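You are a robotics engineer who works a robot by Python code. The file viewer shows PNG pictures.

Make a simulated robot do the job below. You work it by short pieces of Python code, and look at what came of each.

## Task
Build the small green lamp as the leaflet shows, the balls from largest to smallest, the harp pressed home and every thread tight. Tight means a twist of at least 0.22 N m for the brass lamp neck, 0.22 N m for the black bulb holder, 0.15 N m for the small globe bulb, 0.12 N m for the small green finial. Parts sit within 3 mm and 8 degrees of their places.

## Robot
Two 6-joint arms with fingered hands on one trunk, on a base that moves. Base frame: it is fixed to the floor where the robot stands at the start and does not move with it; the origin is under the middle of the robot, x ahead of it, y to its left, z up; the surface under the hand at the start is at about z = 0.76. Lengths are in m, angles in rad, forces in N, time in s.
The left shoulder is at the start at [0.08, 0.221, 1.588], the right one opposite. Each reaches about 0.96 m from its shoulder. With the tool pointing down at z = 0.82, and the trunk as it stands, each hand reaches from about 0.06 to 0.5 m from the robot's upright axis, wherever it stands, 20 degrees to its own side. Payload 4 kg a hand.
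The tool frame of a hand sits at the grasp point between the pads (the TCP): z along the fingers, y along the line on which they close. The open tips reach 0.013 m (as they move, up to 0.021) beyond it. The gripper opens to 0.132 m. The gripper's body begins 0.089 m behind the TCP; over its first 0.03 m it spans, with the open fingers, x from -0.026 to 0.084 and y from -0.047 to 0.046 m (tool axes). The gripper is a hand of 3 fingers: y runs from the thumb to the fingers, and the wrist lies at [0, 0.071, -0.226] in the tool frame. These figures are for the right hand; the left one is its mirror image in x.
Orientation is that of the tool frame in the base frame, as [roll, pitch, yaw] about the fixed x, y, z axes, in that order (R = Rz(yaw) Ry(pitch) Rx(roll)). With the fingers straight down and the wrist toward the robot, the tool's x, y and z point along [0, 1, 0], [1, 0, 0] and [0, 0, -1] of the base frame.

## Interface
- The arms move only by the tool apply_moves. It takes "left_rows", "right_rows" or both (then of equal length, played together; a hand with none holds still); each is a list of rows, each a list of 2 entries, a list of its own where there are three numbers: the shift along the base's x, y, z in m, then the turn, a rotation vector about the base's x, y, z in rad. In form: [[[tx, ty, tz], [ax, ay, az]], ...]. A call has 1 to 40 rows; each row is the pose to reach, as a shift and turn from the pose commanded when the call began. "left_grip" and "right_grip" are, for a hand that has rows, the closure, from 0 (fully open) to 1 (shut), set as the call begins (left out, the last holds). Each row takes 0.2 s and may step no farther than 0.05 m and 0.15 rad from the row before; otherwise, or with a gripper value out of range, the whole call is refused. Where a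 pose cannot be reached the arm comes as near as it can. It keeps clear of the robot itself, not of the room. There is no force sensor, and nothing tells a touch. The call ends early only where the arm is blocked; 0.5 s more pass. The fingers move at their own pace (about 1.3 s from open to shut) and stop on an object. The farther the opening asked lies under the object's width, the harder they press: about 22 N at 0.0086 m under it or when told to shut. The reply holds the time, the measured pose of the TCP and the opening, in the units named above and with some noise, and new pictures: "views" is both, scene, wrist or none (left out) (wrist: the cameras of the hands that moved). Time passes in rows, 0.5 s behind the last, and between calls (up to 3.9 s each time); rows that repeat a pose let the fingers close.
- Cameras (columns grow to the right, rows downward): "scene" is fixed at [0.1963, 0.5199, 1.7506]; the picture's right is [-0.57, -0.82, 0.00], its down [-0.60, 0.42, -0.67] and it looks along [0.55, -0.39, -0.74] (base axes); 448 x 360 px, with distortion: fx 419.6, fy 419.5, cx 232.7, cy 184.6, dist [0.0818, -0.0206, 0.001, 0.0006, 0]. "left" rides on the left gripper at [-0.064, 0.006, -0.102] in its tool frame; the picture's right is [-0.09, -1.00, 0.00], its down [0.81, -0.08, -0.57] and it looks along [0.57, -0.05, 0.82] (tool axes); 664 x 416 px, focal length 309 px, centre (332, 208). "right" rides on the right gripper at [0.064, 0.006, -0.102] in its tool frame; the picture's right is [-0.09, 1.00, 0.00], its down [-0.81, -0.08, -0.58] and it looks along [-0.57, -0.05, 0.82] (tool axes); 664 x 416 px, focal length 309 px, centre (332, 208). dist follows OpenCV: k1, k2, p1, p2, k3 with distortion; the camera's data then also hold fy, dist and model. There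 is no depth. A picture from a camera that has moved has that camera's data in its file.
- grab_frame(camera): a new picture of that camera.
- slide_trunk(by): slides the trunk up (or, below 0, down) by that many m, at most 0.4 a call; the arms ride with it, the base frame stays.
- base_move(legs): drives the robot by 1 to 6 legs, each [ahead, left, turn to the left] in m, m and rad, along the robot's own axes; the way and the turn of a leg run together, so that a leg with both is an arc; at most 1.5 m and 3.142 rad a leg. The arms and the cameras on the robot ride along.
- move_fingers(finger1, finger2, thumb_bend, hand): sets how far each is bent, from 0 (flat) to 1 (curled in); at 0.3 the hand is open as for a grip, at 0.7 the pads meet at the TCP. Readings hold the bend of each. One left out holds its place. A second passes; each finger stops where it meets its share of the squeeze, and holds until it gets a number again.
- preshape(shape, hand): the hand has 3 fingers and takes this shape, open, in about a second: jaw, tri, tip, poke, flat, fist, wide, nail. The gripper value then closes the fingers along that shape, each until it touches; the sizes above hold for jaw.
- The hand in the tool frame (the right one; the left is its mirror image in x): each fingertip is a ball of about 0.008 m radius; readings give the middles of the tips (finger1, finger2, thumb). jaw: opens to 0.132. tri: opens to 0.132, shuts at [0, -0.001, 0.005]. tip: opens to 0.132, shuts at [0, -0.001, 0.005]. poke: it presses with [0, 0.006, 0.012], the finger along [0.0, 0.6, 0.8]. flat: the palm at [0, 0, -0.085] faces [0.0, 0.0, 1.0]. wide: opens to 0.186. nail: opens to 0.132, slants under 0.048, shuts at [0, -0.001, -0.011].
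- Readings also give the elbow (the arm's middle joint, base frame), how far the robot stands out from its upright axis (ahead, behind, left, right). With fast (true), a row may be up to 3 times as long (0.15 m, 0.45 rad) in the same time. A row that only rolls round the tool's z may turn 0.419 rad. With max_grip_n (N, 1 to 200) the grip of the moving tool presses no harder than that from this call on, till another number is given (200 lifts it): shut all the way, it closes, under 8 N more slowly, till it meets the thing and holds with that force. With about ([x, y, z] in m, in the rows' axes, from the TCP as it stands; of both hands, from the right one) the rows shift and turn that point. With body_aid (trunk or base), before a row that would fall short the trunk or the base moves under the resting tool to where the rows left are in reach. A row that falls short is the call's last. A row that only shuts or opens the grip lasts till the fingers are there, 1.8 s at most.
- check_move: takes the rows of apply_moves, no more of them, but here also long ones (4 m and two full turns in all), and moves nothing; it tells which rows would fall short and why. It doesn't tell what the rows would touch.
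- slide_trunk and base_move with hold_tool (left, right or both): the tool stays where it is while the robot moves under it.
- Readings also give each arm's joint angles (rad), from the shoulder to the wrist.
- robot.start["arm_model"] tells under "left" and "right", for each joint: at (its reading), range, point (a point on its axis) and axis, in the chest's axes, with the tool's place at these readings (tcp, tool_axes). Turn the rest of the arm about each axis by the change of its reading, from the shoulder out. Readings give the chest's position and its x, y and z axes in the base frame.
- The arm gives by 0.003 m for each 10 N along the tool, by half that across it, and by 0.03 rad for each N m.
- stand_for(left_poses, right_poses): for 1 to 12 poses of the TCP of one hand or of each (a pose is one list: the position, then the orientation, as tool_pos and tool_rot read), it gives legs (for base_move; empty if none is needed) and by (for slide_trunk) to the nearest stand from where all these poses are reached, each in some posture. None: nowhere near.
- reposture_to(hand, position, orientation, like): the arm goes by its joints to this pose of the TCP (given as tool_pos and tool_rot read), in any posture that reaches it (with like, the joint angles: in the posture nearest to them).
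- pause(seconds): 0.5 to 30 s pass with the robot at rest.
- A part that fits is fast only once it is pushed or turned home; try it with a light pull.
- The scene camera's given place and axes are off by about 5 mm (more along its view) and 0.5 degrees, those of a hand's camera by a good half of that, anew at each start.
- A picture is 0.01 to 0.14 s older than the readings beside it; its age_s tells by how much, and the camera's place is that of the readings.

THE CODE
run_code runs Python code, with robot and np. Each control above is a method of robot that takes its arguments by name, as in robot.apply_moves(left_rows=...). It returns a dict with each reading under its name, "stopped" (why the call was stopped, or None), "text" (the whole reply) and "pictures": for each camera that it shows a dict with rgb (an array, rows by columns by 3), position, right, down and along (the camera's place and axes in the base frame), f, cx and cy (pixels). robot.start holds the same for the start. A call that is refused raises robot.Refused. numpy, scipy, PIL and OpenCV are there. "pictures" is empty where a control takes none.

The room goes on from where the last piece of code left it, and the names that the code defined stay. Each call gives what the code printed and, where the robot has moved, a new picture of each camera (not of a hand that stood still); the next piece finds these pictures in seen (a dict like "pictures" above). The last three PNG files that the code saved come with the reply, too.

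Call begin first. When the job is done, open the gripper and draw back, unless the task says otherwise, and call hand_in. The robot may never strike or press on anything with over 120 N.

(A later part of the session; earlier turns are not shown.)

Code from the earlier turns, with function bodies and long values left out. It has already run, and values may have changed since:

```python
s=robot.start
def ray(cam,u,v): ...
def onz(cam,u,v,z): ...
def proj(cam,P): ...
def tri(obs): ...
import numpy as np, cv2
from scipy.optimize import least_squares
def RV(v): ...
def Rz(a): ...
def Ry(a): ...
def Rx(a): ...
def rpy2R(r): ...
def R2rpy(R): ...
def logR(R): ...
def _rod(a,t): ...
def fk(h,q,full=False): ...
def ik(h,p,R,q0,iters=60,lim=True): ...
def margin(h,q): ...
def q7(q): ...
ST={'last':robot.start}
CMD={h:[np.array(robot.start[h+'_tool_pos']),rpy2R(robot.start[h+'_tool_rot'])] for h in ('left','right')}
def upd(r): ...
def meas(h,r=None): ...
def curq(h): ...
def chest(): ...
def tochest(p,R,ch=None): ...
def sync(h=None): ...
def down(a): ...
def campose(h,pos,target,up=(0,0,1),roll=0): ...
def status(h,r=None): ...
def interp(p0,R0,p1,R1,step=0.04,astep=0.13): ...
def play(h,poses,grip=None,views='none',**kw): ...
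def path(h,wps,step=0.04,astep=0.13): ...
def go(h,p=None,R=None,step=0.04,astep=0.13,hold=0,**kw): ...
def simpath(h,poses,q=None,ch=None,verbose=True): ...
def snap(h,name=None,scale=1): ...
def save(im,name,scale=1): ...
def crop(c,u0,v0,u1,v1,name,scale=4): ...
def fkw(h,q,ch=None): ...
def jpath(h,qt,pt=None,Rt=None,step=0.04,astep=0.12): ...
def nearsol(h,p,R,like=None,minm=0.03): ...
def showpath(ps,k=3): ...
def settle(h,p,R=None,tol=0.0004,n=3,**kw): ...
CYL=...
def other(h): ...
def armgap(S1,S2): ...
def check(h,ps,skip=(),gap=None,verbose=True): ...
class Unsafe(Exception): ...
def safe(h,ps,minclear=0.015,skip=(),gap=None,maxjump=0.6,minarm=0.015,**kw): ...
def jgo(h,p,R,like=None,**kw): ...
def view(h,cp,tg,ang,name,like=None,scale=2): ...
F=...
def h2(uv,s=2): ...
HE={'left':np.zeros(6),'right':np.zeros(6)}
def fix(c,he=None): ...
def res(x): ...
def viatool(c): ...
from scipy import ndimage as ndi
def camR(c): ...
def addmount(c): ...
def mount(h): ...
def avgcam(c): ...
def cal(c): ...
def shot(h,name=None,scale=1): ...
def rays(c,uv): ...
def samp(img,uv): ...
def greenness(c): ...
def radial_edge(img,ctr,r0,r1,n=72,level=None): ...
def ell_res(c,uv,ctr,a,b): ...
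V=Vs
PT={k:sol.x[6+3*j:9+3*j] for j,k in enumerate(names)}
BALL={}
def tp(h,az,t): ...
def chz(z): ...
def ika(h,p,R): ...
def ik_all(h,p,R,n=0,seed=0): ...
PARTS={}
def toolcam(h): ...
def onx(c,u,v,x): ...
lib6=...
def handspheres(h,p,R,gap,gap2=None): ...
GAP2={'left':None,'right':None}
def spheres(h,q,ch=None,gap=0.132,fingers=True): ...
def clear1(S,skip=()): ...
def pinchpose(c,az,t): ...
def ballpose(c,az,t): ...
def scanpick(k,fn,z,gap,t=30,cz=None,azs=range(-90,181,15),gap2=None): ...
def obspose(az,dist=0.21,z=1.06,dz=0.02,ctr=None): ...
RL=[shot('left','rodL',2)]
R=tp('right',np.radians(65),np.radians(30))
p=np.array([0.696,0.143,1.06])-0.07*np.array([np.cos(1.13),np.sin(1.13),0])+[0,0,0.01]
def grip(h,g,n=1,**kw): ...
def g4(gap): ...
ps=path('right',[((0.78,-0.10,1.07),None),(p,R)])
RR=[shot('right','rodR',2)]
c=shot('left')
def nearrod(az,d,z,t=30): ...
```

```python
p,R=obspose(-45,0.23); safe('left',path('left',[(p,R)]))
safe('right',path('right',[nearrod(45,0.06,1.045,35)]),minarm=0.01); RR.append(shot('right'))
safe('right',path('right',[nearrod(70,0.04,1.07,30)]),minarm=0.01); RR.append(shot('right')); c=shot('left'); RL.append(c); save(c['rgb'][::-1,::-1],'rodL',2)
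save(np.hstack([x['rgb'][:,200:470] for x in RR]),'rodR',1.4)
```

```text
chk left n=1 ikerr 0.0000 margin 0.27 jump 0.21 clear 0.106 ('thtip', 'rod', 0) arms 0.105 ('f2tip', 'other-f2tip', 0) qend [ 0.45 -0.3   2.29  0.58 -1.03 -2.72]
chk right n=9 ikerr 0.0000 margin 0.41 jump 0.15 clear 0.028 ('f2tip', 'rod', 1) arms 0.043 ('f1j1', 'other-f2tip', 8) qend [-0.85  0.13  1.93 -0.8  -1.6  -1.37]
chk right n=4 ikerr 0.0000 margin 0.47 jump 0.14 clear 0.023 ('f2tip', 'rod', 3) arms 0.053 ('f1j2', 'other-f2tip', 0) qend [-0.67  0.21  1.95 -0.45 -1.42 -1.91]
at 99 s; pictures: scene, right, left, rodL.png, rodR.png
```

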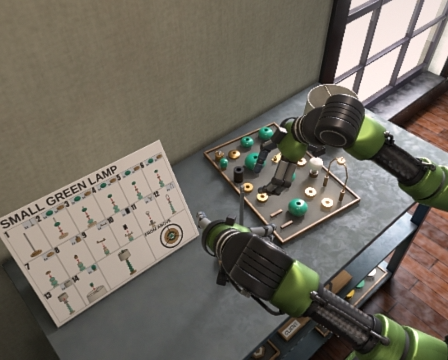

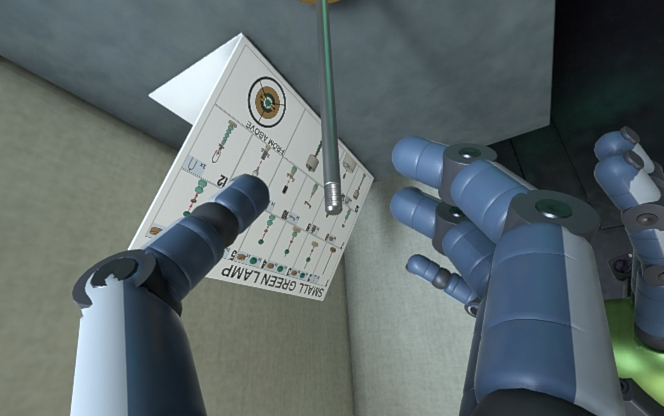

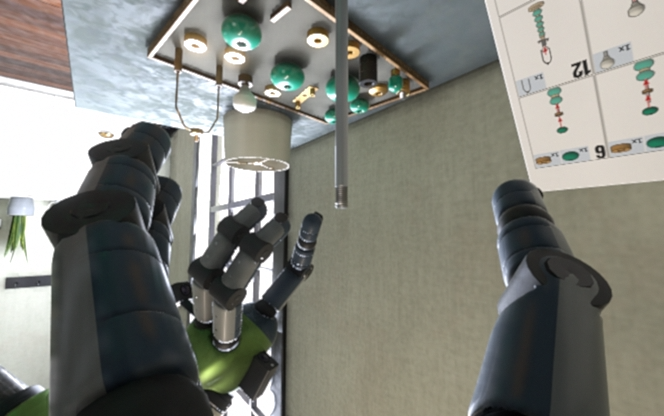

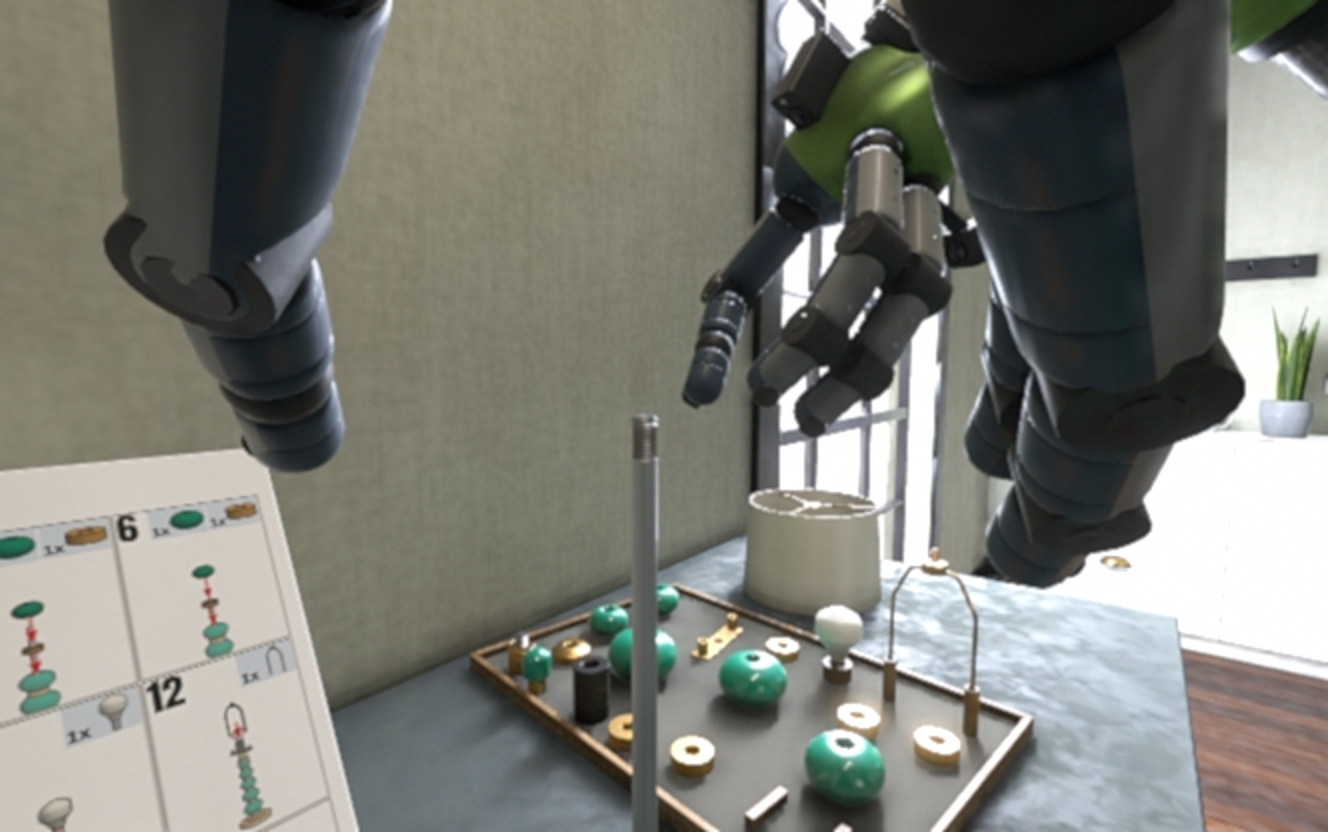

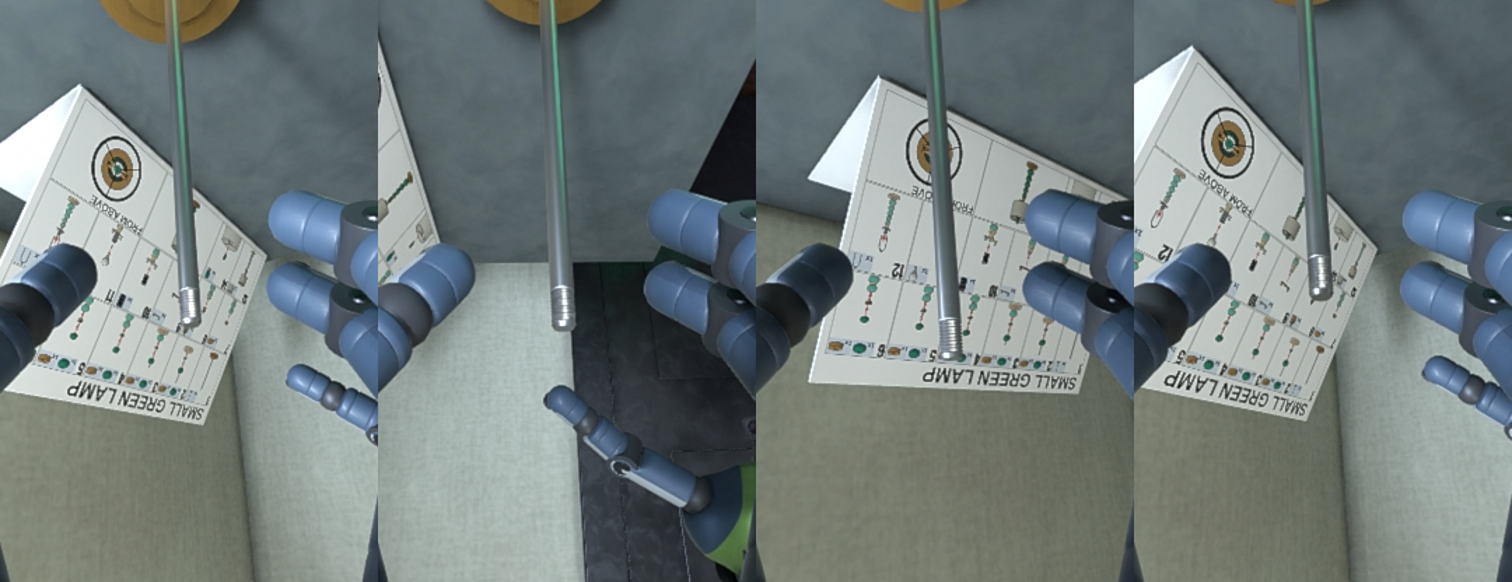

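```python
lib7=r'''
def edge_search(c,uv,nrm,w=4.0,sig=0.6,chan=None):
    im=c['rgb'].astype(float); ts=np.arange(-w,w+1e-6,0.25)
    P=uv[:,None,:]+ts[None,:,None]*nrm[:,None,:]; tan=np.c_[-nrm[:,1],nrm[:,0]]
    chans=[im[...,k] for k in range(3)] if chan is None else [chan]
    G=0
    for ch in chans:
        v=sum(samp(ch,P+o*tan[:,None,:]) for o in (-1,0,1))/3
        G=G+ndi.gaussian_filter1d(v,sig/0.25,axis=1,order=1,mode='nearest')**2
    G=np.sqrt(G)*4; i=G[:,1:-1].argmax(1)+1; k=np.arange(len(uv))
    a,b,cc=G[k,i-1],G[k,i],G[k,i+1]; den=a-2*b+cc; off=np.where(den<-1e-9,0.5*(a-cc)/np.where(den<-1e-9,den,-1),0)
    t=ts[i]+np.clip(off,-1,1)*0.25; ok=(i>1)&(i<len(ts)-2)&(uv[:,0]>3)&(uv[:,0]<660)&(uv[:,1]>3)&(uv[:,1]<412)
    return uv+t[:,None]*nrm,np.where(ok,b,0),t
def cyl_edges(c,x,y,r,z0,z1,n=30,w=4,thr=6):
    zz=np.linspace(z0,z1,n); v=np.array([x,y])-c['position'][:2]; v/=np.linalg.norm(v); s=np.array([-v[1],v[0]]); out=[]
    for sg in (-1,1):
        P=np.c_[np.full(n,x+sg*r*s[0]),np.full(n,y+sg*r*s[1]),zz]; uv=proj(c,P); t=uv[-1]-uv[0]; t/=np.linalg.norm(t)
        e,g,_=edge_search(c,uv,np.tile([-t[1],t[0]],(n,1)),w); out.append(e[g>thr])
    return out
def line_off(c,uv,x,y):
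    d=rays(c,uv)[:,:2]; d/=np.linalg.norm(d,axis=1)[:,None]; v=np.array([x,y])-c['position'][:2]
    return v[0]*d[:,1]-v[1]*d[:,0]
def draw(c,name,polys=(),pts=(),box=None,scale=3,flip=False,ret=False):
    im=c['rgb']; u0,v0,u1,v1=box or (0,0,im.shape[1],im.shape[0])
    u0=max(int(u0),0);v0=max(int(v0),0);u1=min(int(u1),im.shape[1]);v1=min(int(v1),im.shape[0])
    I=cv2.resize(np.ascontiguousarray(im[v0:v1,u0:u1]),None,fx=scale,fy=scale,interpolation=cv2.INTER_CUBIC)
    T=lambda uv:((np.atleast_2d(uv)-[u0,v0]+.5)*scale-.5)
    cols=[(255,0,0),(255,0,255),(0,0,255),(0,255,255),(255,255,0)]
    for k,P in enumerate(polys):
        for q in T(proj(c,P)): cv2.circle(I,(int(round(q[0]*8)),int(round(q[1]*8))),6,cols[k%5],-1,cv2.LINE_AA,3)
    for uv in pts:
        if len(uv):
            for q in T(uv): cv2.circle(I,(int(round(q[0]*8)),int(round(q[1]*8))),8,(0,255,0),-1,cv2.LINE_AA,3)
    if flip: I=np.ascontiguousarray(I[::-1,::-1])
    if ret: return I
    save(I,name)
def circ(ctr,r,R=None,n=48,z=0):
    a=np.linspace(0,2*np.pi,n,endpoint=False); P=np.c_[r*np.cos(a),r*np.sin(a),np.full(n,z)]
    return (P if R is None else P@R.T)+np.array(ctr)
def around(c,P,hw,hh=None):
    u,v=proj(c,P); hh=hh or hw; return (u-hw,v-hh,u+hw,v+hh)
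def hcat(ims,name):
    H=max(i.shape[0] for i in ims); save(np.hstack([np.pad(i,((0,H-i.shape[0]),(0,4),(0,0))) for i in ims]),name)
'''
exec(lib7)
cr=[cal(c) for c in RR]
P,e=tri([(cr[0],336.3,230),(cr[1],333,232.5),(cr[2],338.6,254),(cr[3],334,210)]); print(P,e)
x=np.array([P[0],P[1],0.005])
for it in range(2):
    E=[cyl_edges(c,*x,0.98,1.04,w=3) for c in cr]
    f=lambda x:np.concatenate([np.abs(line_off(c,uv,x[0],x[1]))-x[2] for c,ee in zip(cr,E) for uv in ee])*1000
    so=least_squares(f,x,loss='soft_l1',f_scale=0.2,x_scale=0.001); x=so.x; print(x,np.median(np.abs(so.fun)))
for c,ee in zip(cr,E): print([np.round(np.median(line_off(c,uv,x[0],x[1]))*1000,2) for uv in ee])
ROD=x.copy(); RODTOP=P[2]
cl=avgcam(RL[-1]); 
for cc in RL:
    cl=avgcam(cc); ee=cyl_edges(cl,*x,0.99,1.04,w=7); print('left',[np.round(np.median(line_off(cl,uv,x[0],x[1]))*1000,2) for uv in ee], proj(cl,P))
pR,RRt=RR[-1]['tool']
for uv in [(773,100),(800,128),(820,32),(850,60)]:
    u,v=663-h2(uv)[0],415-h2(uv)[1]; o,d=ray(cl,u,v); o=RRt.T@(o-pR); d=RRt.T@d
    print([np.round(o+d*(yy-o[1])/d[1],3) for yy in (0.0,0.015)])
```

```text
[0.6977 0.1451 1.0576] [[-0.5, -1.3], [0.1, 0.9], [0.8, 0.8], [-0.5, -0.3]]
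[0.6981 0.1456 0.0048] 0.16649431390421393
[0.6984 0.146  0.0047] 0.22645150159345157
[np.float64(-4.56), np.float64(4.96)]
[np.float64(-4.74), np.float64(3.88)]
[np.float64(-5.0), np.float64(4.5)]
[np.float64(-4.76), np.float64(4.83)]
left [np.float64(-0.42), np.float64(0.15)] [334.0167 205.1622]
left [np.float64(-1.44), np.float64(0.3)] [333.2366 205.1443]
left [np.float64(-0.26), np.float64(-0.05)] [334.8557 207.1598]
[array([-0.048,  0.   , -0.097]), array([-0.053,  0.015, -0.086])]
[array([-0.032,  0.   , -0.096]), array([-0.039,  0.015, -0.085])]
[array([-0.044, -0.   , -0.135]), array([-0.049,  0.015, -0.12 ])]
[array([-0.026, -0.   , -0.136]), array([-0.033,  0.015, -0.121])]
at 99 s; pictures: none, as the robot has not moved
```

```python
PT['rodtop']=np.array([ROD[0],ROD[1],RODTOP])
FL=[(RL[2],dict(B2=(758,657),B3=(846,744),W2=(692,749),W4=(859,716),W5=(937,741),W3=(782,645),hol=(592,664),tFL=(471,655),tNR=(1032,716),rodtop=(645,416))),
(RL[1],dict(B2=(793,667),B3=(884,765),W2=(721,764),W4=(902,737),W5=(988,769),W3=(824,655),tFL=(505,652),tNR=(1098,750),rodtop=(646,420)))]
def unflip(uv,s=2): a=h2(uv,s); return np.array([663-a[0],415-a[1]])
def resL(he):
    out=[he[:3]/0.003*0.6,he[3:]/0.006*0.6]
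    for c,f in FL:
        cc=fix(avgcam(c),he)
        for k in f: out.append(proj(cc,PT[k])-unflip(f[k]))
    return np.concatenate(out)
so=least_squares(resL,np.zeros(6),x_scale=0.001); print(so.x,np.round(so.fun[6:],1)); HE['left']=so.x.copy()
CYL['rod']=[ROD[0],ROD[1],0.005,RODTOP]; CYL['lbase']=[ROD[0],ROD[1],0.056,0.79]
T=np.radians(33)
for az in (45,60,70,75,80,85):
    p,R=pinchpose([*PT['W2'][:2],0.772],np.radians(az),T); print(az,clear1(handspheres('right',p,R,0.046,0.06),skip=('W2','floor')),clear1([s for s in handspheres('right',p,R,0.046,0.06) if s[2]=='cam']))
```

```text
[-0.0037  0.0007 -0.0037  0.0046  0.0011  0.0022] [ 2.2  0.   0.2  1.  -0.5 -1.8  0.2 -0.2 -0.3  0.2 -0.6 -0.1  0.2 -0.3 -1.   1.5  0.1  0.5  0.1  0.3  1.4 -0.6 -0.3 -1.  -0.4 -1.7  0.1 -0.3 -0.3
 -0.3 -0.1 -0.4 -0.9  1.3  0.3  1.7 -0.4  0.3]
45 (0.004116285226384596, 'f2tip', 'rim0') (0.011740917414229241, 'cam', 'B3')
60 (0.005648555459709877, 'f2tip', 'rim0') (0.012643275674742074, 'cam', 'B3')
70 (0.007939766416301605, 'f2tip', 'rim0') (0.02142900019710652, 'cam', 'B3')
75 (0.00953940535671342, 'f2tip', 'rim0') (0.028006432954730955, 'cam', 'B3')
80 (0.009432301293177847, 'thtip', 'W1') (0.023582468718157872, 'cam', 'B2')
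85 (0.007486876550242695, 'thtip', 'W1') (0.016905441574302685, 'cam', 'B2')
at 99 s; pictures: none, as the robot has not moved
```

```python
AZ=np.radians(77)
pw,Rw=pinchpose([*PT['W2'][:2],0.772],AZ,T)
safe('right',path('right',[((0.72,0.04,1.05),None),(pw+[0,0,0.15],Rw),(pw+[0,0,0.06],Rw)])); status('right'); A1=shot('right','a1',2)
safe('right',path('right',[(pw+[0,0,0.025],Rw)],step=0.02),skip=('W2','floor')); status('right'); A2=shot('right','a2',2)
```

```text
chk right n=10 ikerr 0.0000 margin 0.61 jump 0.14 clear 0.043 ('f2tip', 'rod', 0) arms 0.105 ('f2j2', 'other-f2tip', 0) qend [-0.2   0.32  1.11 -0.13 -0.68 -2.07]
right t 101.2 pos [ 0.8363 -0.0307  0.8403] err [-0.3 -1.2  0.9] rerr [0.003 0.002 0.003] gap 0.0508 q [-0.202, 0.305, 0.0, 1.138, -0.124, -0.691, -2.082] stop None
chk right n=2 ikerr 0.0000 margin 0.91 jump 0.10 clear 0.019 ('thtip', 'W1', 1) arms 0.258 ('fore', 'other-f2tip', 0) qend [-0.21  0.36  0.95 -0.16 -0.56 -2.04]
right t 102.2 pos [ 0.8373 -0.0297  0.8053] err [ 0.7 -0.2  0.9] rerr [0.003 0.002 0.003] gap 0.0508 q [-0.204, 0.344, 0.0, 0.976, -0.147, -0.567, -2.053] stop None
at 102 s; pictures: scene, right, a1.png, a2.png
```

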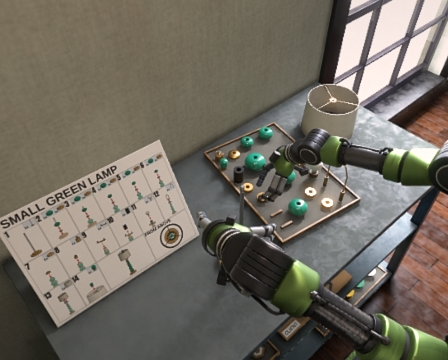

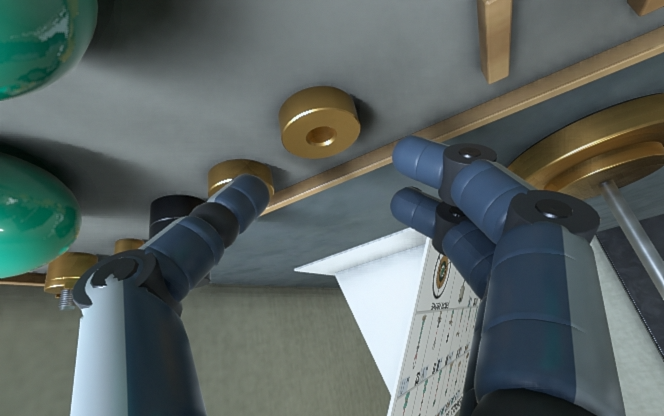

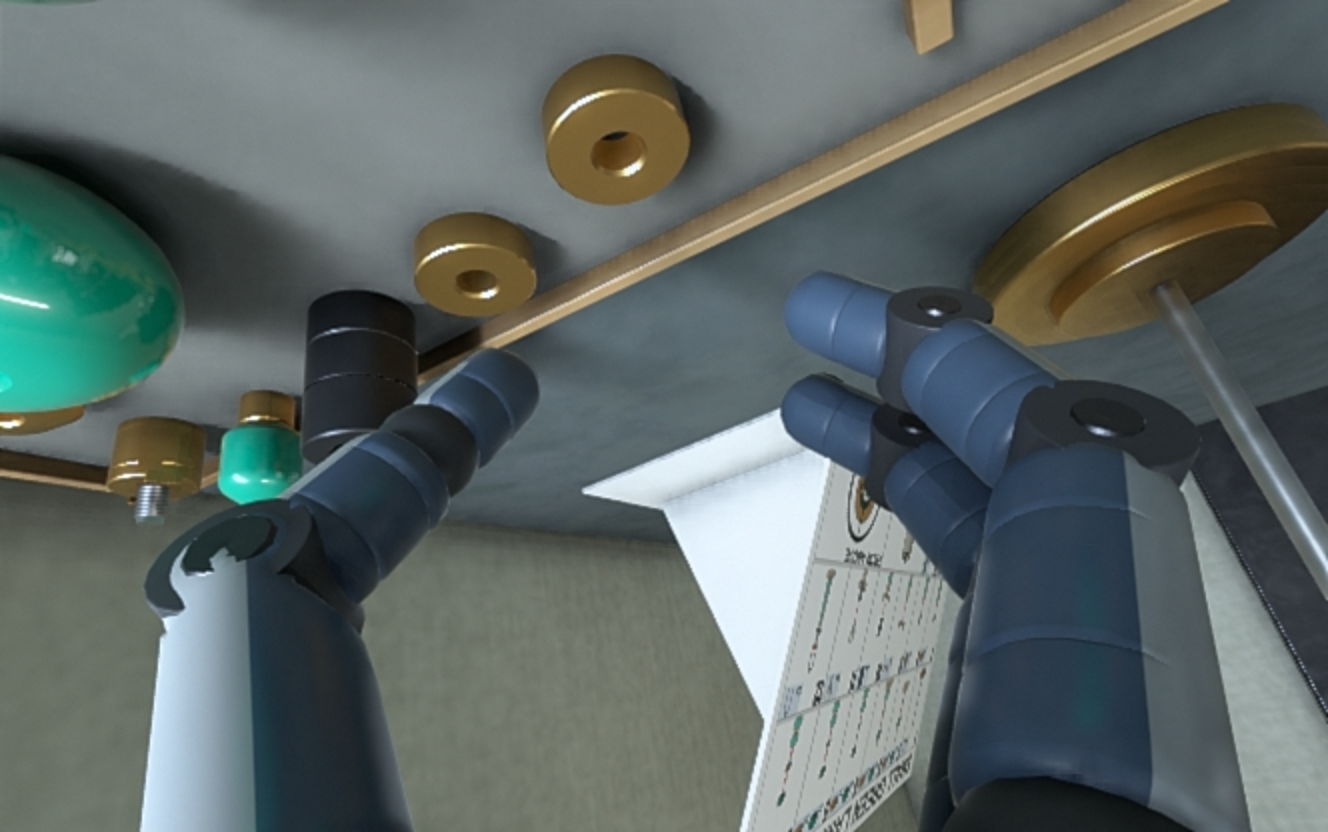

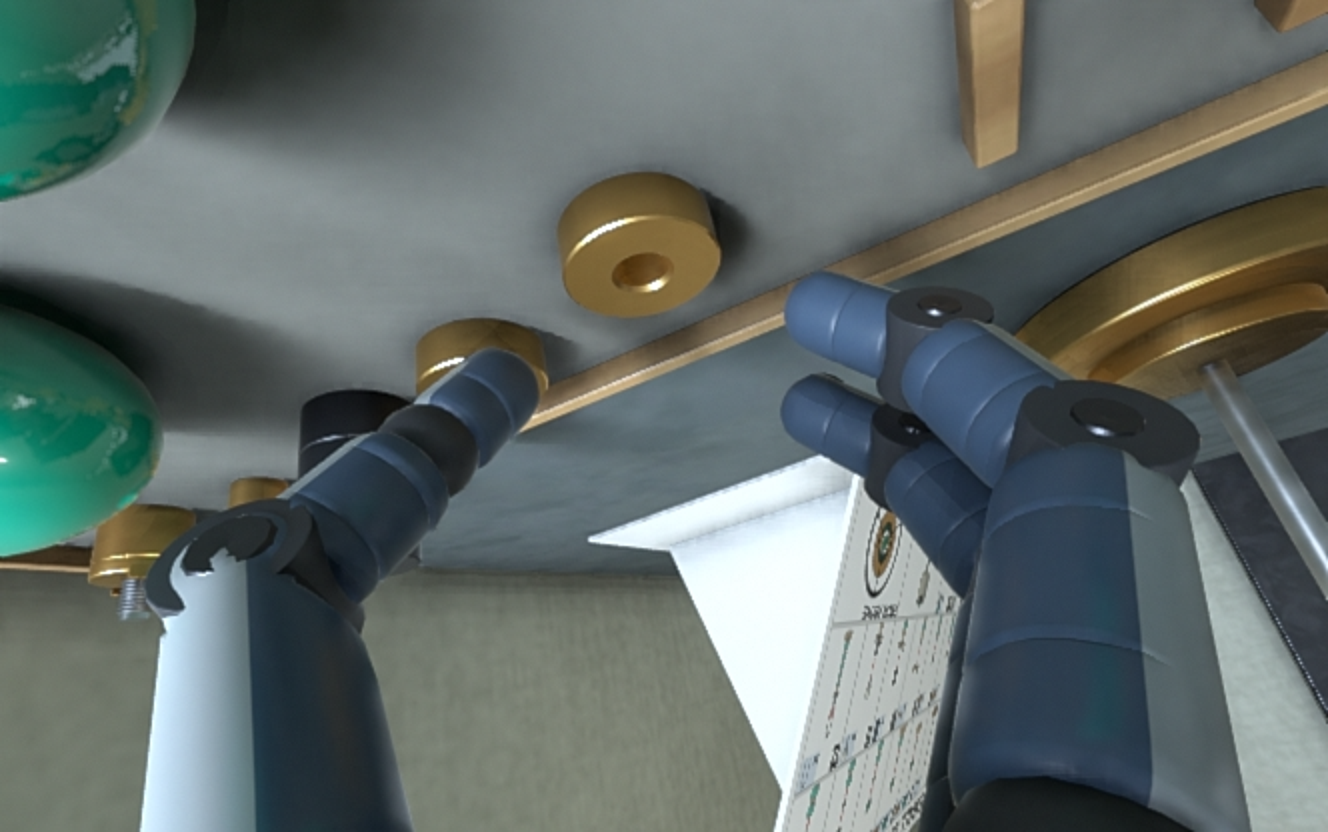

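```python
lib8=r'''
from scipy.spatial import ConvexHull
def yellow(c):
    im=c['rgb'].astype(float); return 100*(im[...,0]-im[...,2])/(im[...,0]+im[...,2]+25)
def tiltR(a,b): return RV([a,b,0])
def hull(c,ctr,R,prof,n=72):
    uv=proj(c,np.vstack([circ(ctr,r,R,n,z) for r,z in prof])); return uv[ConvexHull(uv).vertices]
def polysamp(H,step=2.0):
    a=H;b=np.roll(H,-1,0);L=np.linalg.norm(b-a,axis=1);cs=np.r_[0,np.cumsum(L)];ss=np.arange(0,cs[-1],step)
    i=np.searchsorted(cs,ss,'right')-1; t=(ss-cs[i])/L[i]; d=(b-a)[i]/L[i][:,None]
    n=np.c_[d[:,1],-d[:,0]]; p=a[i]+(b-a)[i]*t[:,None]; n*=np.sign(((p-H.mean(0))*n).sum(1))[:,None]
    return p,n
def polydist(H,uv):
    d=np.roll(H,-1,0)-H; n=np.c_[d[:,1],-d[:,0]]; n/=np.linalg.norm(n,axis=1)[:,None]+1e-12
    n*=np.sign(((H-H.mean(0))*n).sum(1))[:,None]
    return (uv@n.T-(H*n).sum(1)).max(1)
def fitrev(cams,x0,free,model,chan=None,ws=(6,3,2),thr=4,keep=None,prior=None,fs=0.4):
    """x: vector; model(x)->(ctr,R,[(prof,usechan),...])"""
    x=np.array(x0,float); free=list(free); CH=[None if chan is None else chan(c) for c in cams]
    for w in ws:
        ctr,R,ps=model(x); E=[]
        for ci,c in enumerate(cams):
            for pi,(prof,uc) in enumerate(ps):
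                p,n=polysamp(hull(c,ctr,R,prof)); e,g,t=edge_search(c,p,n,w if uc else min(w,2.5),chan=CH[ci] if uc else None)
                m=g>thr
                if keep is not None: m&=keep(c,e,n,pi)
                E.append((ci,pi,e[m]))
        def f(y):
            xx=x.copy(); xx[free]=y; ctr,R,ps=model(xx)
            out=[polydist(hull(cams[ci],ctr,R,ps[pi][0]),e) for ci,pi,e in E if len(e)]
            if prior is not None: out.append(prior(xx))
            return np.concatenate(out)
        so=least_squares(f,x[free],loss='cauchy',f_scale=fs,x_scale=0.001,diff_step=None); x[free]=so.x
    return x,float(np.median(np.abs(so.fun))),E
def showfit(cams,x,model,E=None,name='fit',hw=60,scale=5,flip=True):
    ctr,R,ps=model(x); ims=[]
    for ci,c in enumerate(cams):
        I=draw(c,None,box=around(c,ctr,hw),scale=scale,ret=True,pts=[e for cj,pi,e in (E or []) if cj==ci])
        u0,v0=[max(int(a),0) for a in around(c,ctr,hw)[:2]]
        for prof,uc in ps:
            H=(hull(c,ctr,R,prof)-[u0,v0]+.5)*scale-.5; cv2.polylines(I,[np.round(H*8).astype(np.int32)],True,(255,0,0),1,cv2.LINE_AA,3)
        ims.append(I[::-1,::-1] if flip else I)
    hcat(ims,name)
'''
exec(lib8)
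def mW(x): # x,y,ztop,a,b,r,h,rh
    r,h=x[5],x[6]
    return x[:3],tiltR(x[3],x[4]),[([(r-.0007,0),(r,-.0007),(r,-h+.0007),(r-.0007,-h)],True),([(x[7],0)],False)]
cams=[cal(A1),cal(A2),cal(V[0]),cal(V[2]),cal(V[3])]
x,e,E=fitrev(cams,[*PT['W2'],0,0,0.017,0.012,0.0065],[0,1,2,5,6,7],mW,yellow); print(x,e)
for c in cams[:2]:
    x1,e1,_=fitrev([c],x,[0,1,2],mW,yellow); print(x1[:3],e1)
showfit(cams[:3],x,mW,None,hw=50,scale=4)
```

```text
[ 0.8345 -0.0313  0.7793  0.      0.      0.0167  0.0115  0.0065] 0.428218982359283
[ 0.8344 -0.0307  0.7788] 0.2017477321228398
[ 0.8346 -0.0316  0.7794] 0.20549473093430493
at 102 s; pictures: fit.png
```

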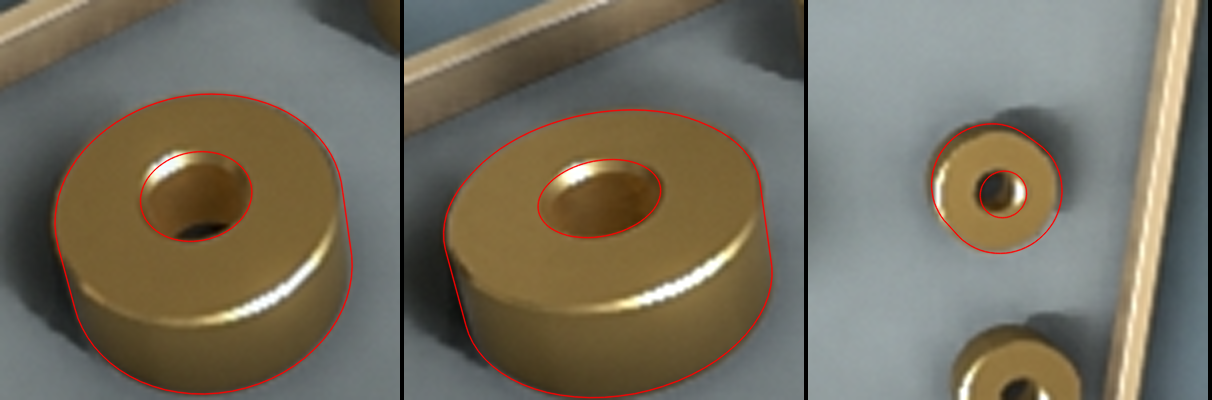

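```python
def toolcam0(h,c):
    t,M=mount(h); return dict(position=t,right=M[:,0],down=M[:,1],along=M[:,2],f=c['f'],cx=332.,cy=208.,hand=h,rgb=c['rgb'])
def sph_outline(c,P,r,n=60):
    v=P-c['position']; d=np.linalg.norm(v); v/=d; a=np.cross(v,[0,1,0.3]); a/=np.linalg.norm(a); b=np.cross(v,a); th=np.linspace(0,2*np.pi,n,endpoint=False)
    return P-v*r*r/d+r*np.sqrt(1-r*r/d/d)*(np.outer(np.cos(th),a)+np.outer(np.sin(th),b))
r0c=dict(s['pictures']['right']); r0c['hand']='right'
FT=[(r0c,[[0.012,0.0742,0.005],[-0.012,0.0742,0.005],[0,-0.075,0.004]]),(RR[1],[[0.012,0.0330,0.005],[-0.012,0.0330,0.005],[0,-0.0338,0.0042]]),(RR[3],[[0.012,0.0330,0.005],[-0.012,0.0330,0.005],[0,-0.0338,0.0042]])]
print(ST['last']['right_fingertips'],ST['last']['right_finger_gap'])
ims=[]
for c,tips in FT[:2]:
    tc=fix(toolcam0('right',c))
    for t in tips: ims.append(draw(tc,None,[sph_outline(tc,np.array(t),0.008)],box=around(tc,t,35),scale=6,ret=True))
save(np.vstack([np.hstack([i[:410,:410] for i in ims[:3]]),np.hstack([i[:410,:410] for i in ims[3:]])]),'tips')
```

```text
[[0.0121, 0.0328, 0.0047], [-0.0127, 0.0319, 0.0053], [0.0008, -0.0335, 0.0042]] 0.0508
at 102 s; pictures: tips.png
```

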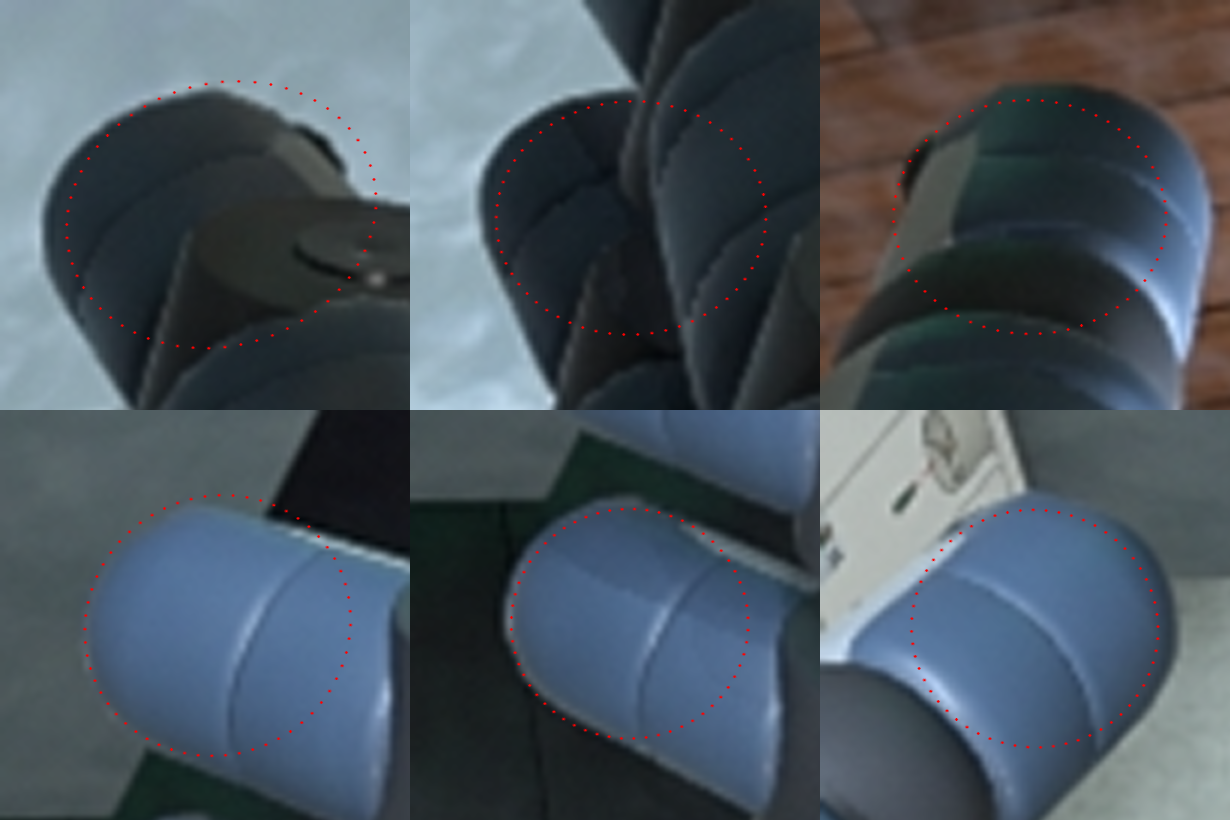

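```python
# fingertip edge points (inner / front arcs only)
TE=[]
for ci,(c,tips) in enumerate(FT):
    tc=fix(toolcam0('right',c),HE['right']+np.array([0,0,-0.0037,0,0,0]))
    for ti,t in enumerate(tips):
        uv=proj(tc,sph_outline(tc,np.array(t),0.008)); ct=uv.mean(0); n=(uv-ct)/np.linalg.norm(uv-ct,axis=1)[:,None]
        dirn=np.array([-0.9,-0.4]) if ti<2 else np.array([0.85,-0.5])
        m=n@dirn>0.65
        e,g,_=edge_search(c,uv[m],n[m],2.5); TE.append((c,np.array(t),e[g>3]))
OBS=[(V[i],{k:h2(F[i][k]) for k in F[i]}) for i in range(4)]
# refined near observations from single-view fits (image position of the fitted centre)
for A in (A1,A2):
    cA=cal(A); x1,_,_=fitrev([cA],x,[0,1,2],mW,yellow); OBS.append((A,{'W2':proj(cA,x1[:3])}))
cA=cal(A1); x1,e1,_=fitrev([cA],np.r_[PT['W1'][:2],x[2:]],[0,1,2],mW,yellow); print('W1',x1[:3],e1); OBS[4][1]['W1']=proj(cA,x1[:3])
OBS[4][1]['neck']=h2((150,519))
for c,uv in zip(RR,[(336.3,230),(333,232.5),(338.6,254),(334,210)]): OBS.append((c,{'rodtop':np.array(uv,float)}))
OBS[6][1]['lfA']=h2((514,121)); OBS[6][1]['lfB']=h2((355,240))
OBS[8][1]['lfA']=np.array([200+h2((879-756,76),1.4)[0],h2((0,76),1.4)[1]]); OBS[8][1]['lfB']=np.array([200+h2((808-756,179),1.4)[0],h2((0,179),1.4)[1]])
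OBS[9][1]['lfA']=np.array([241.3,32.8]); OBS[9][1]['lfB']=np.array([148.5,96])
OBS[4][1]['lfB']=h2((583,491)); OBS[5][1]['lfB']=h2((588,541))
names2=sorted(set(k for c,f in OBS for k in f))
AC=[avgcam(c) for c,f in OBS]
P1={k:tri([(fix(AC[i]),*OBS[i][1][k]) for i in range(len(OBS)) if k in OBS[i][1]])[0] for k in names2}
def pert(c,d):
    return fix(c,d)
def res2(x,usef=False):
    he=x[:7].copy(); out=[he[:3]/0.003,he[3:6]/0.006,[he[6]/(0.01 if usef else 1e-5)]]; nv=len(OBS)
    D=x[7:7+6*nv].reshape(nv,6); X=x[7+6*nv:].reshape(-1,3)
    out+=[(D[:,:3]/0.00035).ravel(),(D[:,3:]/0.0012).ravel()]
    for i,(c,f) in enumerate(OBS):
        cc=fix(fix(AC[i],he),D[i])
        for k in f: out.append((proj(cc,X[names2.index(k)])-f[k])/(0.35 if k[0] in 'WBs' else 0.7))
    for c,t,e in TE:
        tc=fix(toolcam0('right',c),he); d=rays(tc,e); out.append((np.linalg.norm(np.cross(d,t-tc['position']),axis=1)-0.008)/0.0004/np.sqrt(len(e)/1.5))
    return np.concatenate(out)
xx=np.r_[HE['right'],0,np.zeros(6*len(OBS)),np.concatenate([P1[k] for k in names2])]
for usef in (True,False):
    so=least_squares(res2,xx,x_scale=0.001,loss='soft_l1',args=(usef,)); print(usef,so.x[:7],so.cost,np.sqrt(np.diag(np.linalg.inv(so.jac.T@so.jac)))[:7])
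X=so.x[7+6*len(OBS):].reshape(-1,3)
for k,pp in zip(names2,X): print(k,pp)
```

```text
W1 [ 0.8917 -0.0171  0.7791] 0.24356699338846965
True [ 0.0001  0.0006 -0.0037  0.0053  0.0053 -0.0009  0.0023] 27.818608737839483 [0.0003 0.0003 0.0009 0.0015 0.0015 0.002  0.0048]
False [ 0.0001  0.0006 -0.0034  0.0053  0.0054 -0.0009  0.    ] 27.930245009147168 [0.0003 0.0003 0.0004 0.0015 0.0015 0.002  0.    ]
B1 [ 0.9616 -0.0981  0.8109]
B2 [ 0.8591 -0.1415  0.8084]
B3 [ 0.738  -0.0905  0.8044]
B4 [ 1.0628 -0.2185  0.798 ]
B5 [ 1.0596 -0.1369  0.798 ]
W1 [ 0.8927 -0.0179  0.7788]
W2 [ 0.8344 -0.0316  0.7786]
W3 [ 0.8868 -0.2312  0.7803]
W4 [ 0.7671 -0.1673  0.7792]
W5 [ 0.7062 -0.1803  0.7794]
cap [ 1.0424 -0.0699  0.784 ]
cupL [ 0.945  -0.1695  0.7858]
cupR [ 0.962  -0.2395  0.7864]
hol [ 0.9418 -0.0176  0.8161]
lfA [0.832  0.1989 0.7602]
lfB [1.0211 0.217  0.7617]
neck [ 1.0583 -0.0183  0.8023]
rodtop [0.6981 0.1449 1.0581]
sad [ 0.9534 -0.2046  0.7725]
tFL [1.1052 0.0099 0.7797]
tFR [ 1.1011 -0.2876  0.7757]
tNL [0.6706 0.0214 0.7784]
tNR [ 0.6638 -0.2749  0.7794]
at 102 s; pictures: none, as the robot has not moved
```

```python
HE['right']=so.x[:6].copy(); PT.update({k:pp.copy() for k,pp in zip(names2,X)})
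soL=least_squares(resL,np.zeros(6),x_scale=0.001); print(soL.x,np.round(soL.fun[6:],1)); HE['left']=soL.x.copy()
cams=[cal(A1),cal(A2),cal(V[0]),cal(V[2]),cal(V[3])]
xW,e,E=fitrev(cams,[*PT['W2'],0,0,0.017,0.012,0.0065],[0,1,2,5,6,7],mW,yellow); print(xW,e)
for c in cams[:2]:
    x1,e1,_=fitrev([c],xW,[0,1,2],mW,yellow); print(x1[:3],e1)
for k,a0 in [('B1',.034),('B2',.031),('B3',.028),('B4',.025),('B5',.022)]:
    ctr=PT[k].copy(); ctr[2]=(ctr[2]+0.767)/2; obs=[]
    for c in V:
        cc=cal(c); uv=proj(cc,ctr); rp=a0*cc['f']/((ctr-cc['position'])@cc['along'])
        if not(20<uv[0]<640 and 30<uv[1]<390): continue
        obs.append((cc,radial_edge(greenness(c),uv,rp*0.7,rp*1.35)))
    f=lambda x:np.concatenate([ell_res(cc,uv,x[:3],x[3],x[3]*0.72) for cc,uv in obs])*1000
    s_=least_squares(f,np.r_[ctr,a0],loss='soft_l1',f_scale=0.3,x_scale=0.001); BALL[k]=s_.x
    print(k,len(obs),s_.x,np.median(np.abs(s_.fun)),PT[k])
for k in PARTS: PARTS[k][3]+=0.0045
for k in PARTS:
    if k in PT: PARTS[k][:2]=PT[k][:2]
FLOOR=0.767
exec(lib6.replace('0.763','0.767').replace('0.775','0.779').split('PSI=')[0])
cr=[cal(c) for c in RR]; x=np.array([*PT['rodtop'][:2],0.005])
E=[cyl_edges(c,*x,0.98,1.04,w=2.5) for c in cr]
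f=lambda x:np.concatenate([np.abs(line_off(c,uv,x[0],x[1]))-x[2] for c,ee in zip(cr,E) for uv in ee])*1000
s_=least_squares(f,x,loss='soft_l1',f_scale=0.2,x_scale=0.001); ROD=s_.x; RODTOP=PT['rodtop'][2]; print(ROD,RODTOP)
CYL['rod']=[ROD[0],ROD[1],0.005,RODTOP]
```

```text
[-0.0048 -0.0003 -0.0039 -0.0031  0.0022  0.    ] [ 2.3 -0.   0.4  1.1 -0.1 -1.5  0.2 -0.2 -0.4  0.2 -0.7 -0.4  0.4  0.2 -0.8  1.3 -0.2  0.6  0.  -0.   1.4 -0.7 -0.1 -0.8 -0.  -1.4 -0.  -0.3 -0.5
 -0.3 -0.2 -0.7 -0.8  1.1 -0.2  1.9 -0.5  0.1]
[ 0.8347 -0.0314  0.7784  0.      0.      0.0173  0.0119  0.0065] 0.5158619381184764
[ 0.8349 -0.0303  0.7765] 0.18939014903094176
[ 0.8351 -0.0313  0.7783] 0.24725633417952508
B1 3 [ 0.9623 -0.097   0.7883  0.0334] 0.4452935235504868 [ 0.9616 -0.0981  0.8109]
B2 4 [ 0.8588 -0.141   0.7886  0.0303] 0.289078881233533 [ 0.8591 -0.1415  0.8084]
B3 3 [ 0.7378 -0.0899  0.7855  0.0274] 0.3080287527035181 [ 0.738  -0.0905  0.8044]
B4 3 [ 1.0635 -0.2179  0.7814  0.0252] 0.5385619166996578 [ 1.0628 -0.2185  0.798 ]
B5 3 [ 1.0631 -0.1363  0.7801  0.022 ] 0.46130170463222064 [ 1.0596 -0.1369  0.798 ]
[0.6985 0.1455 0.0049] 1.0580974814960498
at 102 s; pictures: none, as the robot has not moved
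```

```python
xW[5]=0.0171; xW[6]=0.012
def fing(h='right',**kw):
    r=upd(robot.move_fingers(hand=h,**kw)); print(kw,r[h+'_fingertips'],r[h+'_bend'],r[h+'_finger_gap'],r['stopped']); return r
grip('right',g4(0.05),max_grip_n=10)
fing(finger1=0.6,thumb_bend=0.6); c=shot('right','a1')
fing(finger1=0.565,thumb_bend=0.565,finger2=0.54);
```

```text
{'finger1': 0.6, 'thumb_bend': 0.6} [[0.0117, 0.0245, 0.0049], [-0.0127, 0.0319, 0.0053], [-0.0002, -0.0256, 0.0034]] [0.6, 0.55, 0.59] 0.0374 None
{'finger1': 0.565, 'thumb_bend': 0.565, 'finger2': 0.54} [[0.0128, 0.0308, 0.0049], [-0.0116, 0.0339, 0.005], [0.0002, -0.0324, 0.0044]] [0.56, 0.54, 0.56] 0.0492 None
at 104 s; pictures: scene, a1.png
```

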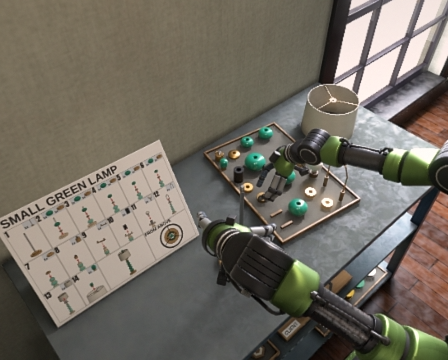

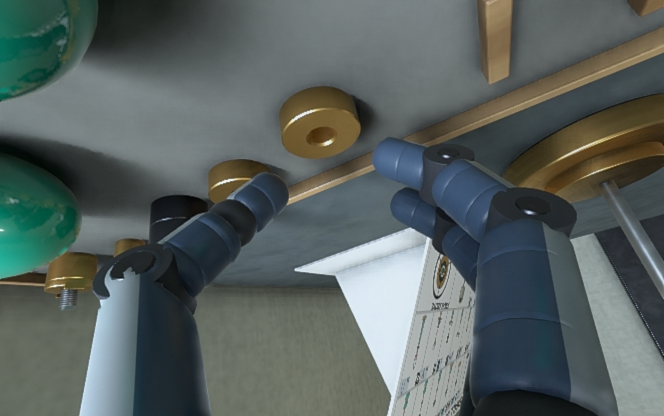

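```python
G2=np.array([0.006,-0.0005,0.0045])
def relgo(h,c,ptarget):
    "commanded position that brings the TCP to ptarget, as seen from picture c"
    return c['cmd'][0]+(np.array(ptarget)-avgcam(c)['tool'][0])
cA=cal(c); x1,e1,_=fitrev([cA],xW,[0,1],mW,yellow); print(x1[:3],e1)
pw,Rw=pinchpose([x1[0],x1[1],0.7755],AZ,T); pc=relgo('right',c,pw); print(pw,pc)
GAP2['right']=0.055
safe('right',path('right',[(pc+[0,0,0.012],None),(pc,None,0.006)],step=0.015),skip=('W2','floor'),gap=0.047,minclear=0.004); status('right')
c=shot('right'); cA=cal(c); x1,e1,_=fitrev([cA],x1,[0,1,2],mW,yellow); p_,R_=cA['tool']; print(x1[:3],e1,x1[:3]-(p_+R_@G2))
showfit([cA],x1,mW,hw=110,scale=4)
```

```text
[ 0.8352 -0.0312  0.7784] 0.25424943245796783
[ 0.8367 -0.029   0.7825] [ 0.8362 -0.0279  0.781 ]
chk right n=3 ikerr 0.0000 margin 0.77 jump 0.10 clear 0.008 ('f2tip', 'rim0', 2) arms 0.258 ('fore', 'other-f2tip', 0) qend [-0.21  0.4   0.81 -0.2  -0.46 -1.99]
right t 105.5 pos [ 0.8373 -0.0279  0.7856] err [ 1.1 -0.   4.6] rerr [ 0.002 -0.008  0.004] gap 0.0488 q [-0.209, 0.38, 0.0, 0.852, -0.185, -0.476, -2.009] stop None
[ 0.8344 -0.0323  0.7791] 0.3161639906107325 [-0.0011 -0.0016  0.0004]
at 106 s; pictures: scene, right, fit.png
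```

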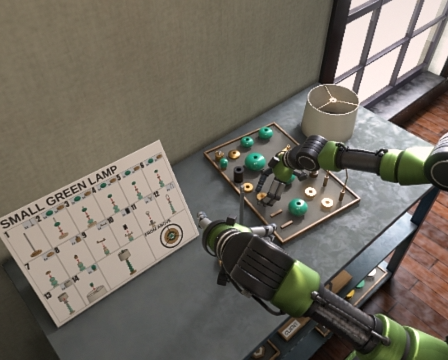

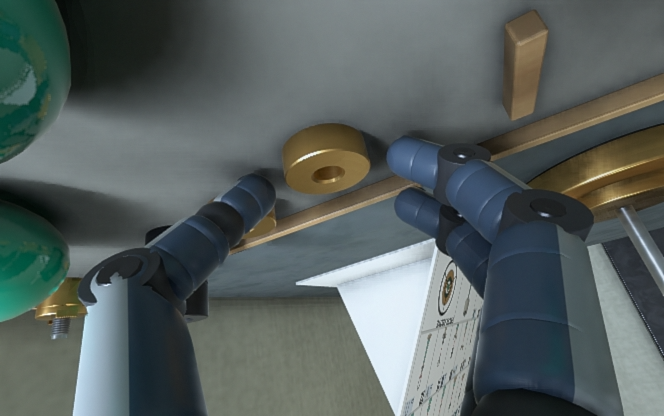

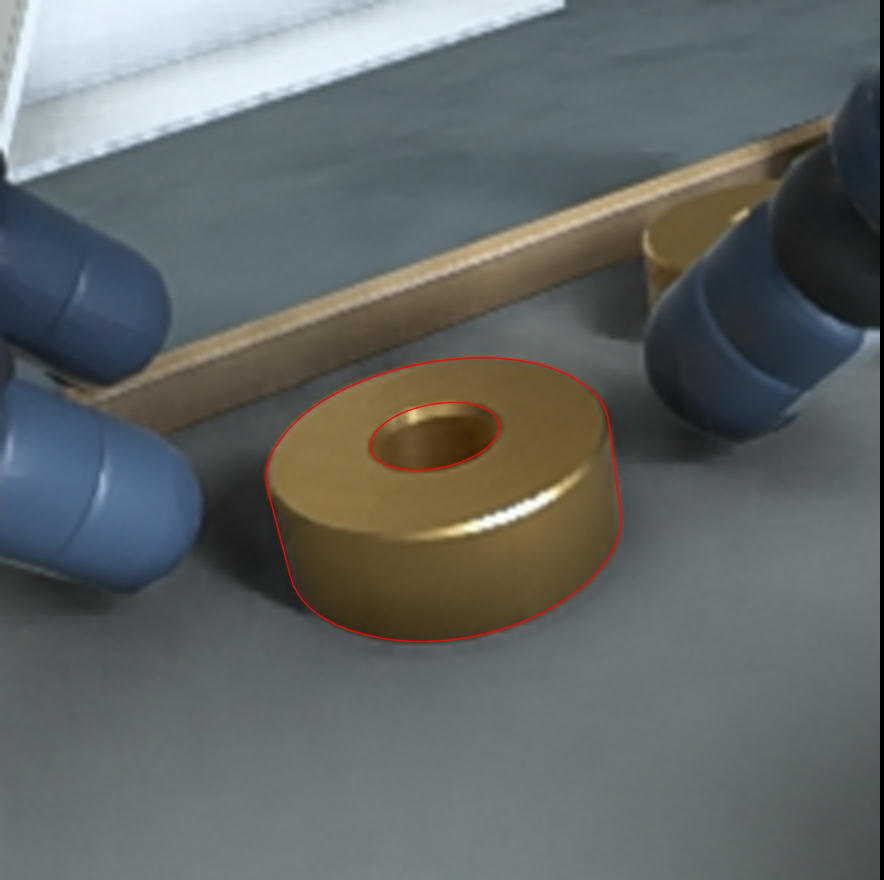

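```python
print(ST['last']['right_fingertips'],ST['last']['right_bend'])
for dz in [0.0,0.002,0.002,0.002]:
    r=go('right',CMD['right'][0]+[0,0,dz],hold=1); status('right'); print('   cmd z',CMD['right'][0][2],r['right_fingertips'])
c=shot('right'); cA=cal(c); x1,e1,_=fitrev([cA],x1,[0,1,2],mW,yellow); p_,R_=cA['tool']; print(x1[:3],e1,x1[:3]-(p_+R_@G2))
cl=shot('left'); 
```

```text
[[0.0128, 0.0308, 0.0049], [-0.0116, 0.0339, 0.005], [0.0002, -0.0324, 0.0044]] [0.56, 0.54, 0.56]
right t 106.2 pos [ 0.8369 -0.028   0.786 ] err [ 0.7 -0.1  5. ] rerr [ 0.002 -0.006  0.002] gap 0.0485 q [-0.209, 0.379, 0.0, 0.855, -0.187, -0.476, -2.009] stop None
   cmd z 0.7810363669253759 [[0.0128, 0.0308, 0.0049], [-0.0116, 0.0339, 0.005], [0.0002, -0.0324, 0.0044]]
right t 107.2 pos [ 0.8369 -0.0281  0.7858] err [ 0.7 -0.2  2.8] rerr [ 0.002 -0.002  0.004] gap 0.051 q [-0.209, 0.375, 0.0, 0.86, -0.182, -0.483, -2.014] stop None
   cmd z 0.7830363669253759 [[0.0128, 0.0308, 0.0049], [-0.0116, 0.0339, 0.005], [0.0003, -0.0336, 0.0023]]
right t 108.3 pos [ 0.8354 -0.028   0.7852] err [-0.8 -0.1  0.2] rerr [0.004 0.003 0.004] gap 0.0525 q [-0.209, 0.375, 0.0, 0.867, -0.178, -0.492, -2.016] stop None
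   cmd z 0.7850363669253759 [[0.0128, 0.0308, 0.0049], [-0.0116, 0.0339, 0.005], [0.0004, -0.0363, 0.0029]]
right t 108.9 pos [ 0.8362 -0.0288  0.7891] err [-0.  -0.9  2.1] rerr [0.004 0.003 0.004] gap 0.0494 q [-0.208, 0.372, 0.0, 0.878, -0.173, -0.501, -2.021] stop None
   cmd z 0.7870363669253759 [[0.0128, 0.0308, 0.0049], [-0.0116, 0.0339, 0.005], [0.0, -0.0334, 0.0042]]
[ 0.8342 -0.032   0.7792] 0.27071769674194 [-0.0002 -0.001  -0.0025]
at 109 s; pictures: scene
```

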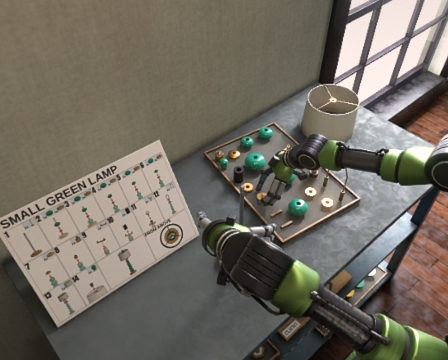

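```python
fing(finger1=0.585,thumb_bend=0.585)
go('right',CMD['right'][0]+[-0.0002,-0.0005,-0.003],hold=1); status('right')
fing(finger1=0.66,thumb_bend=0.66); status('right')
c=shot('right'); cA=cal(c); x1,e1,_=fitrev([cA],x1,[0,1,2,3,4],mW,yellow); p_,R_=cA['tool']; print(x1[:5],e1,x1[:3]-(p_+R_@G2))
showfit([cA],x1,mW,hw=110,scale=4)
```

```text
{'finger1': 0.585, 'thumb_bend': 0.585} [[0.0121, 0.0281, 0.0048], [-0.0116, 0.0339, 0.005], [-0.0003, -0.0294, 0.0035]] [0.58, 0.54, 0.58] 0.0429 None
right t 110.4 pos [ 0.8365 -0.0285  0.7872] err [ 0.5 -0.1  3.2] rerr [0.003 0.002 0.003] gap 0.0428 q [-0.206, 0.375, 0.0, 0.864, -0.173, -0.489, -2.021] stop None
{'finger1': 0.66, 'thumb_bend': 0.66} [[0.0112, 0.0206, 0.0065], [-0.0116, 0.0339, 0.005], [-0.0002, -0.0246, 0.0059]] [0.62, 0.54, 0.62] 0.0328 None
right t 111.6 pos [ 0.8361 -0.0295  0.787 ] err [ 0.1 -1.1  3. ] rerr [ 0.002 -0.001 -0.   ] gap 0.0328 q [-0.206, 0.374, 0.0, 0.867, -0.176, -0.49, -2.019] stop None
[ 0.8354 -0.0316  0.7782  0.0203  0.0175] 0.20398295323287918 [ 0.0008  0.0005 -0.0011]
at 112 s; pictures: scene, right, fit.png
```

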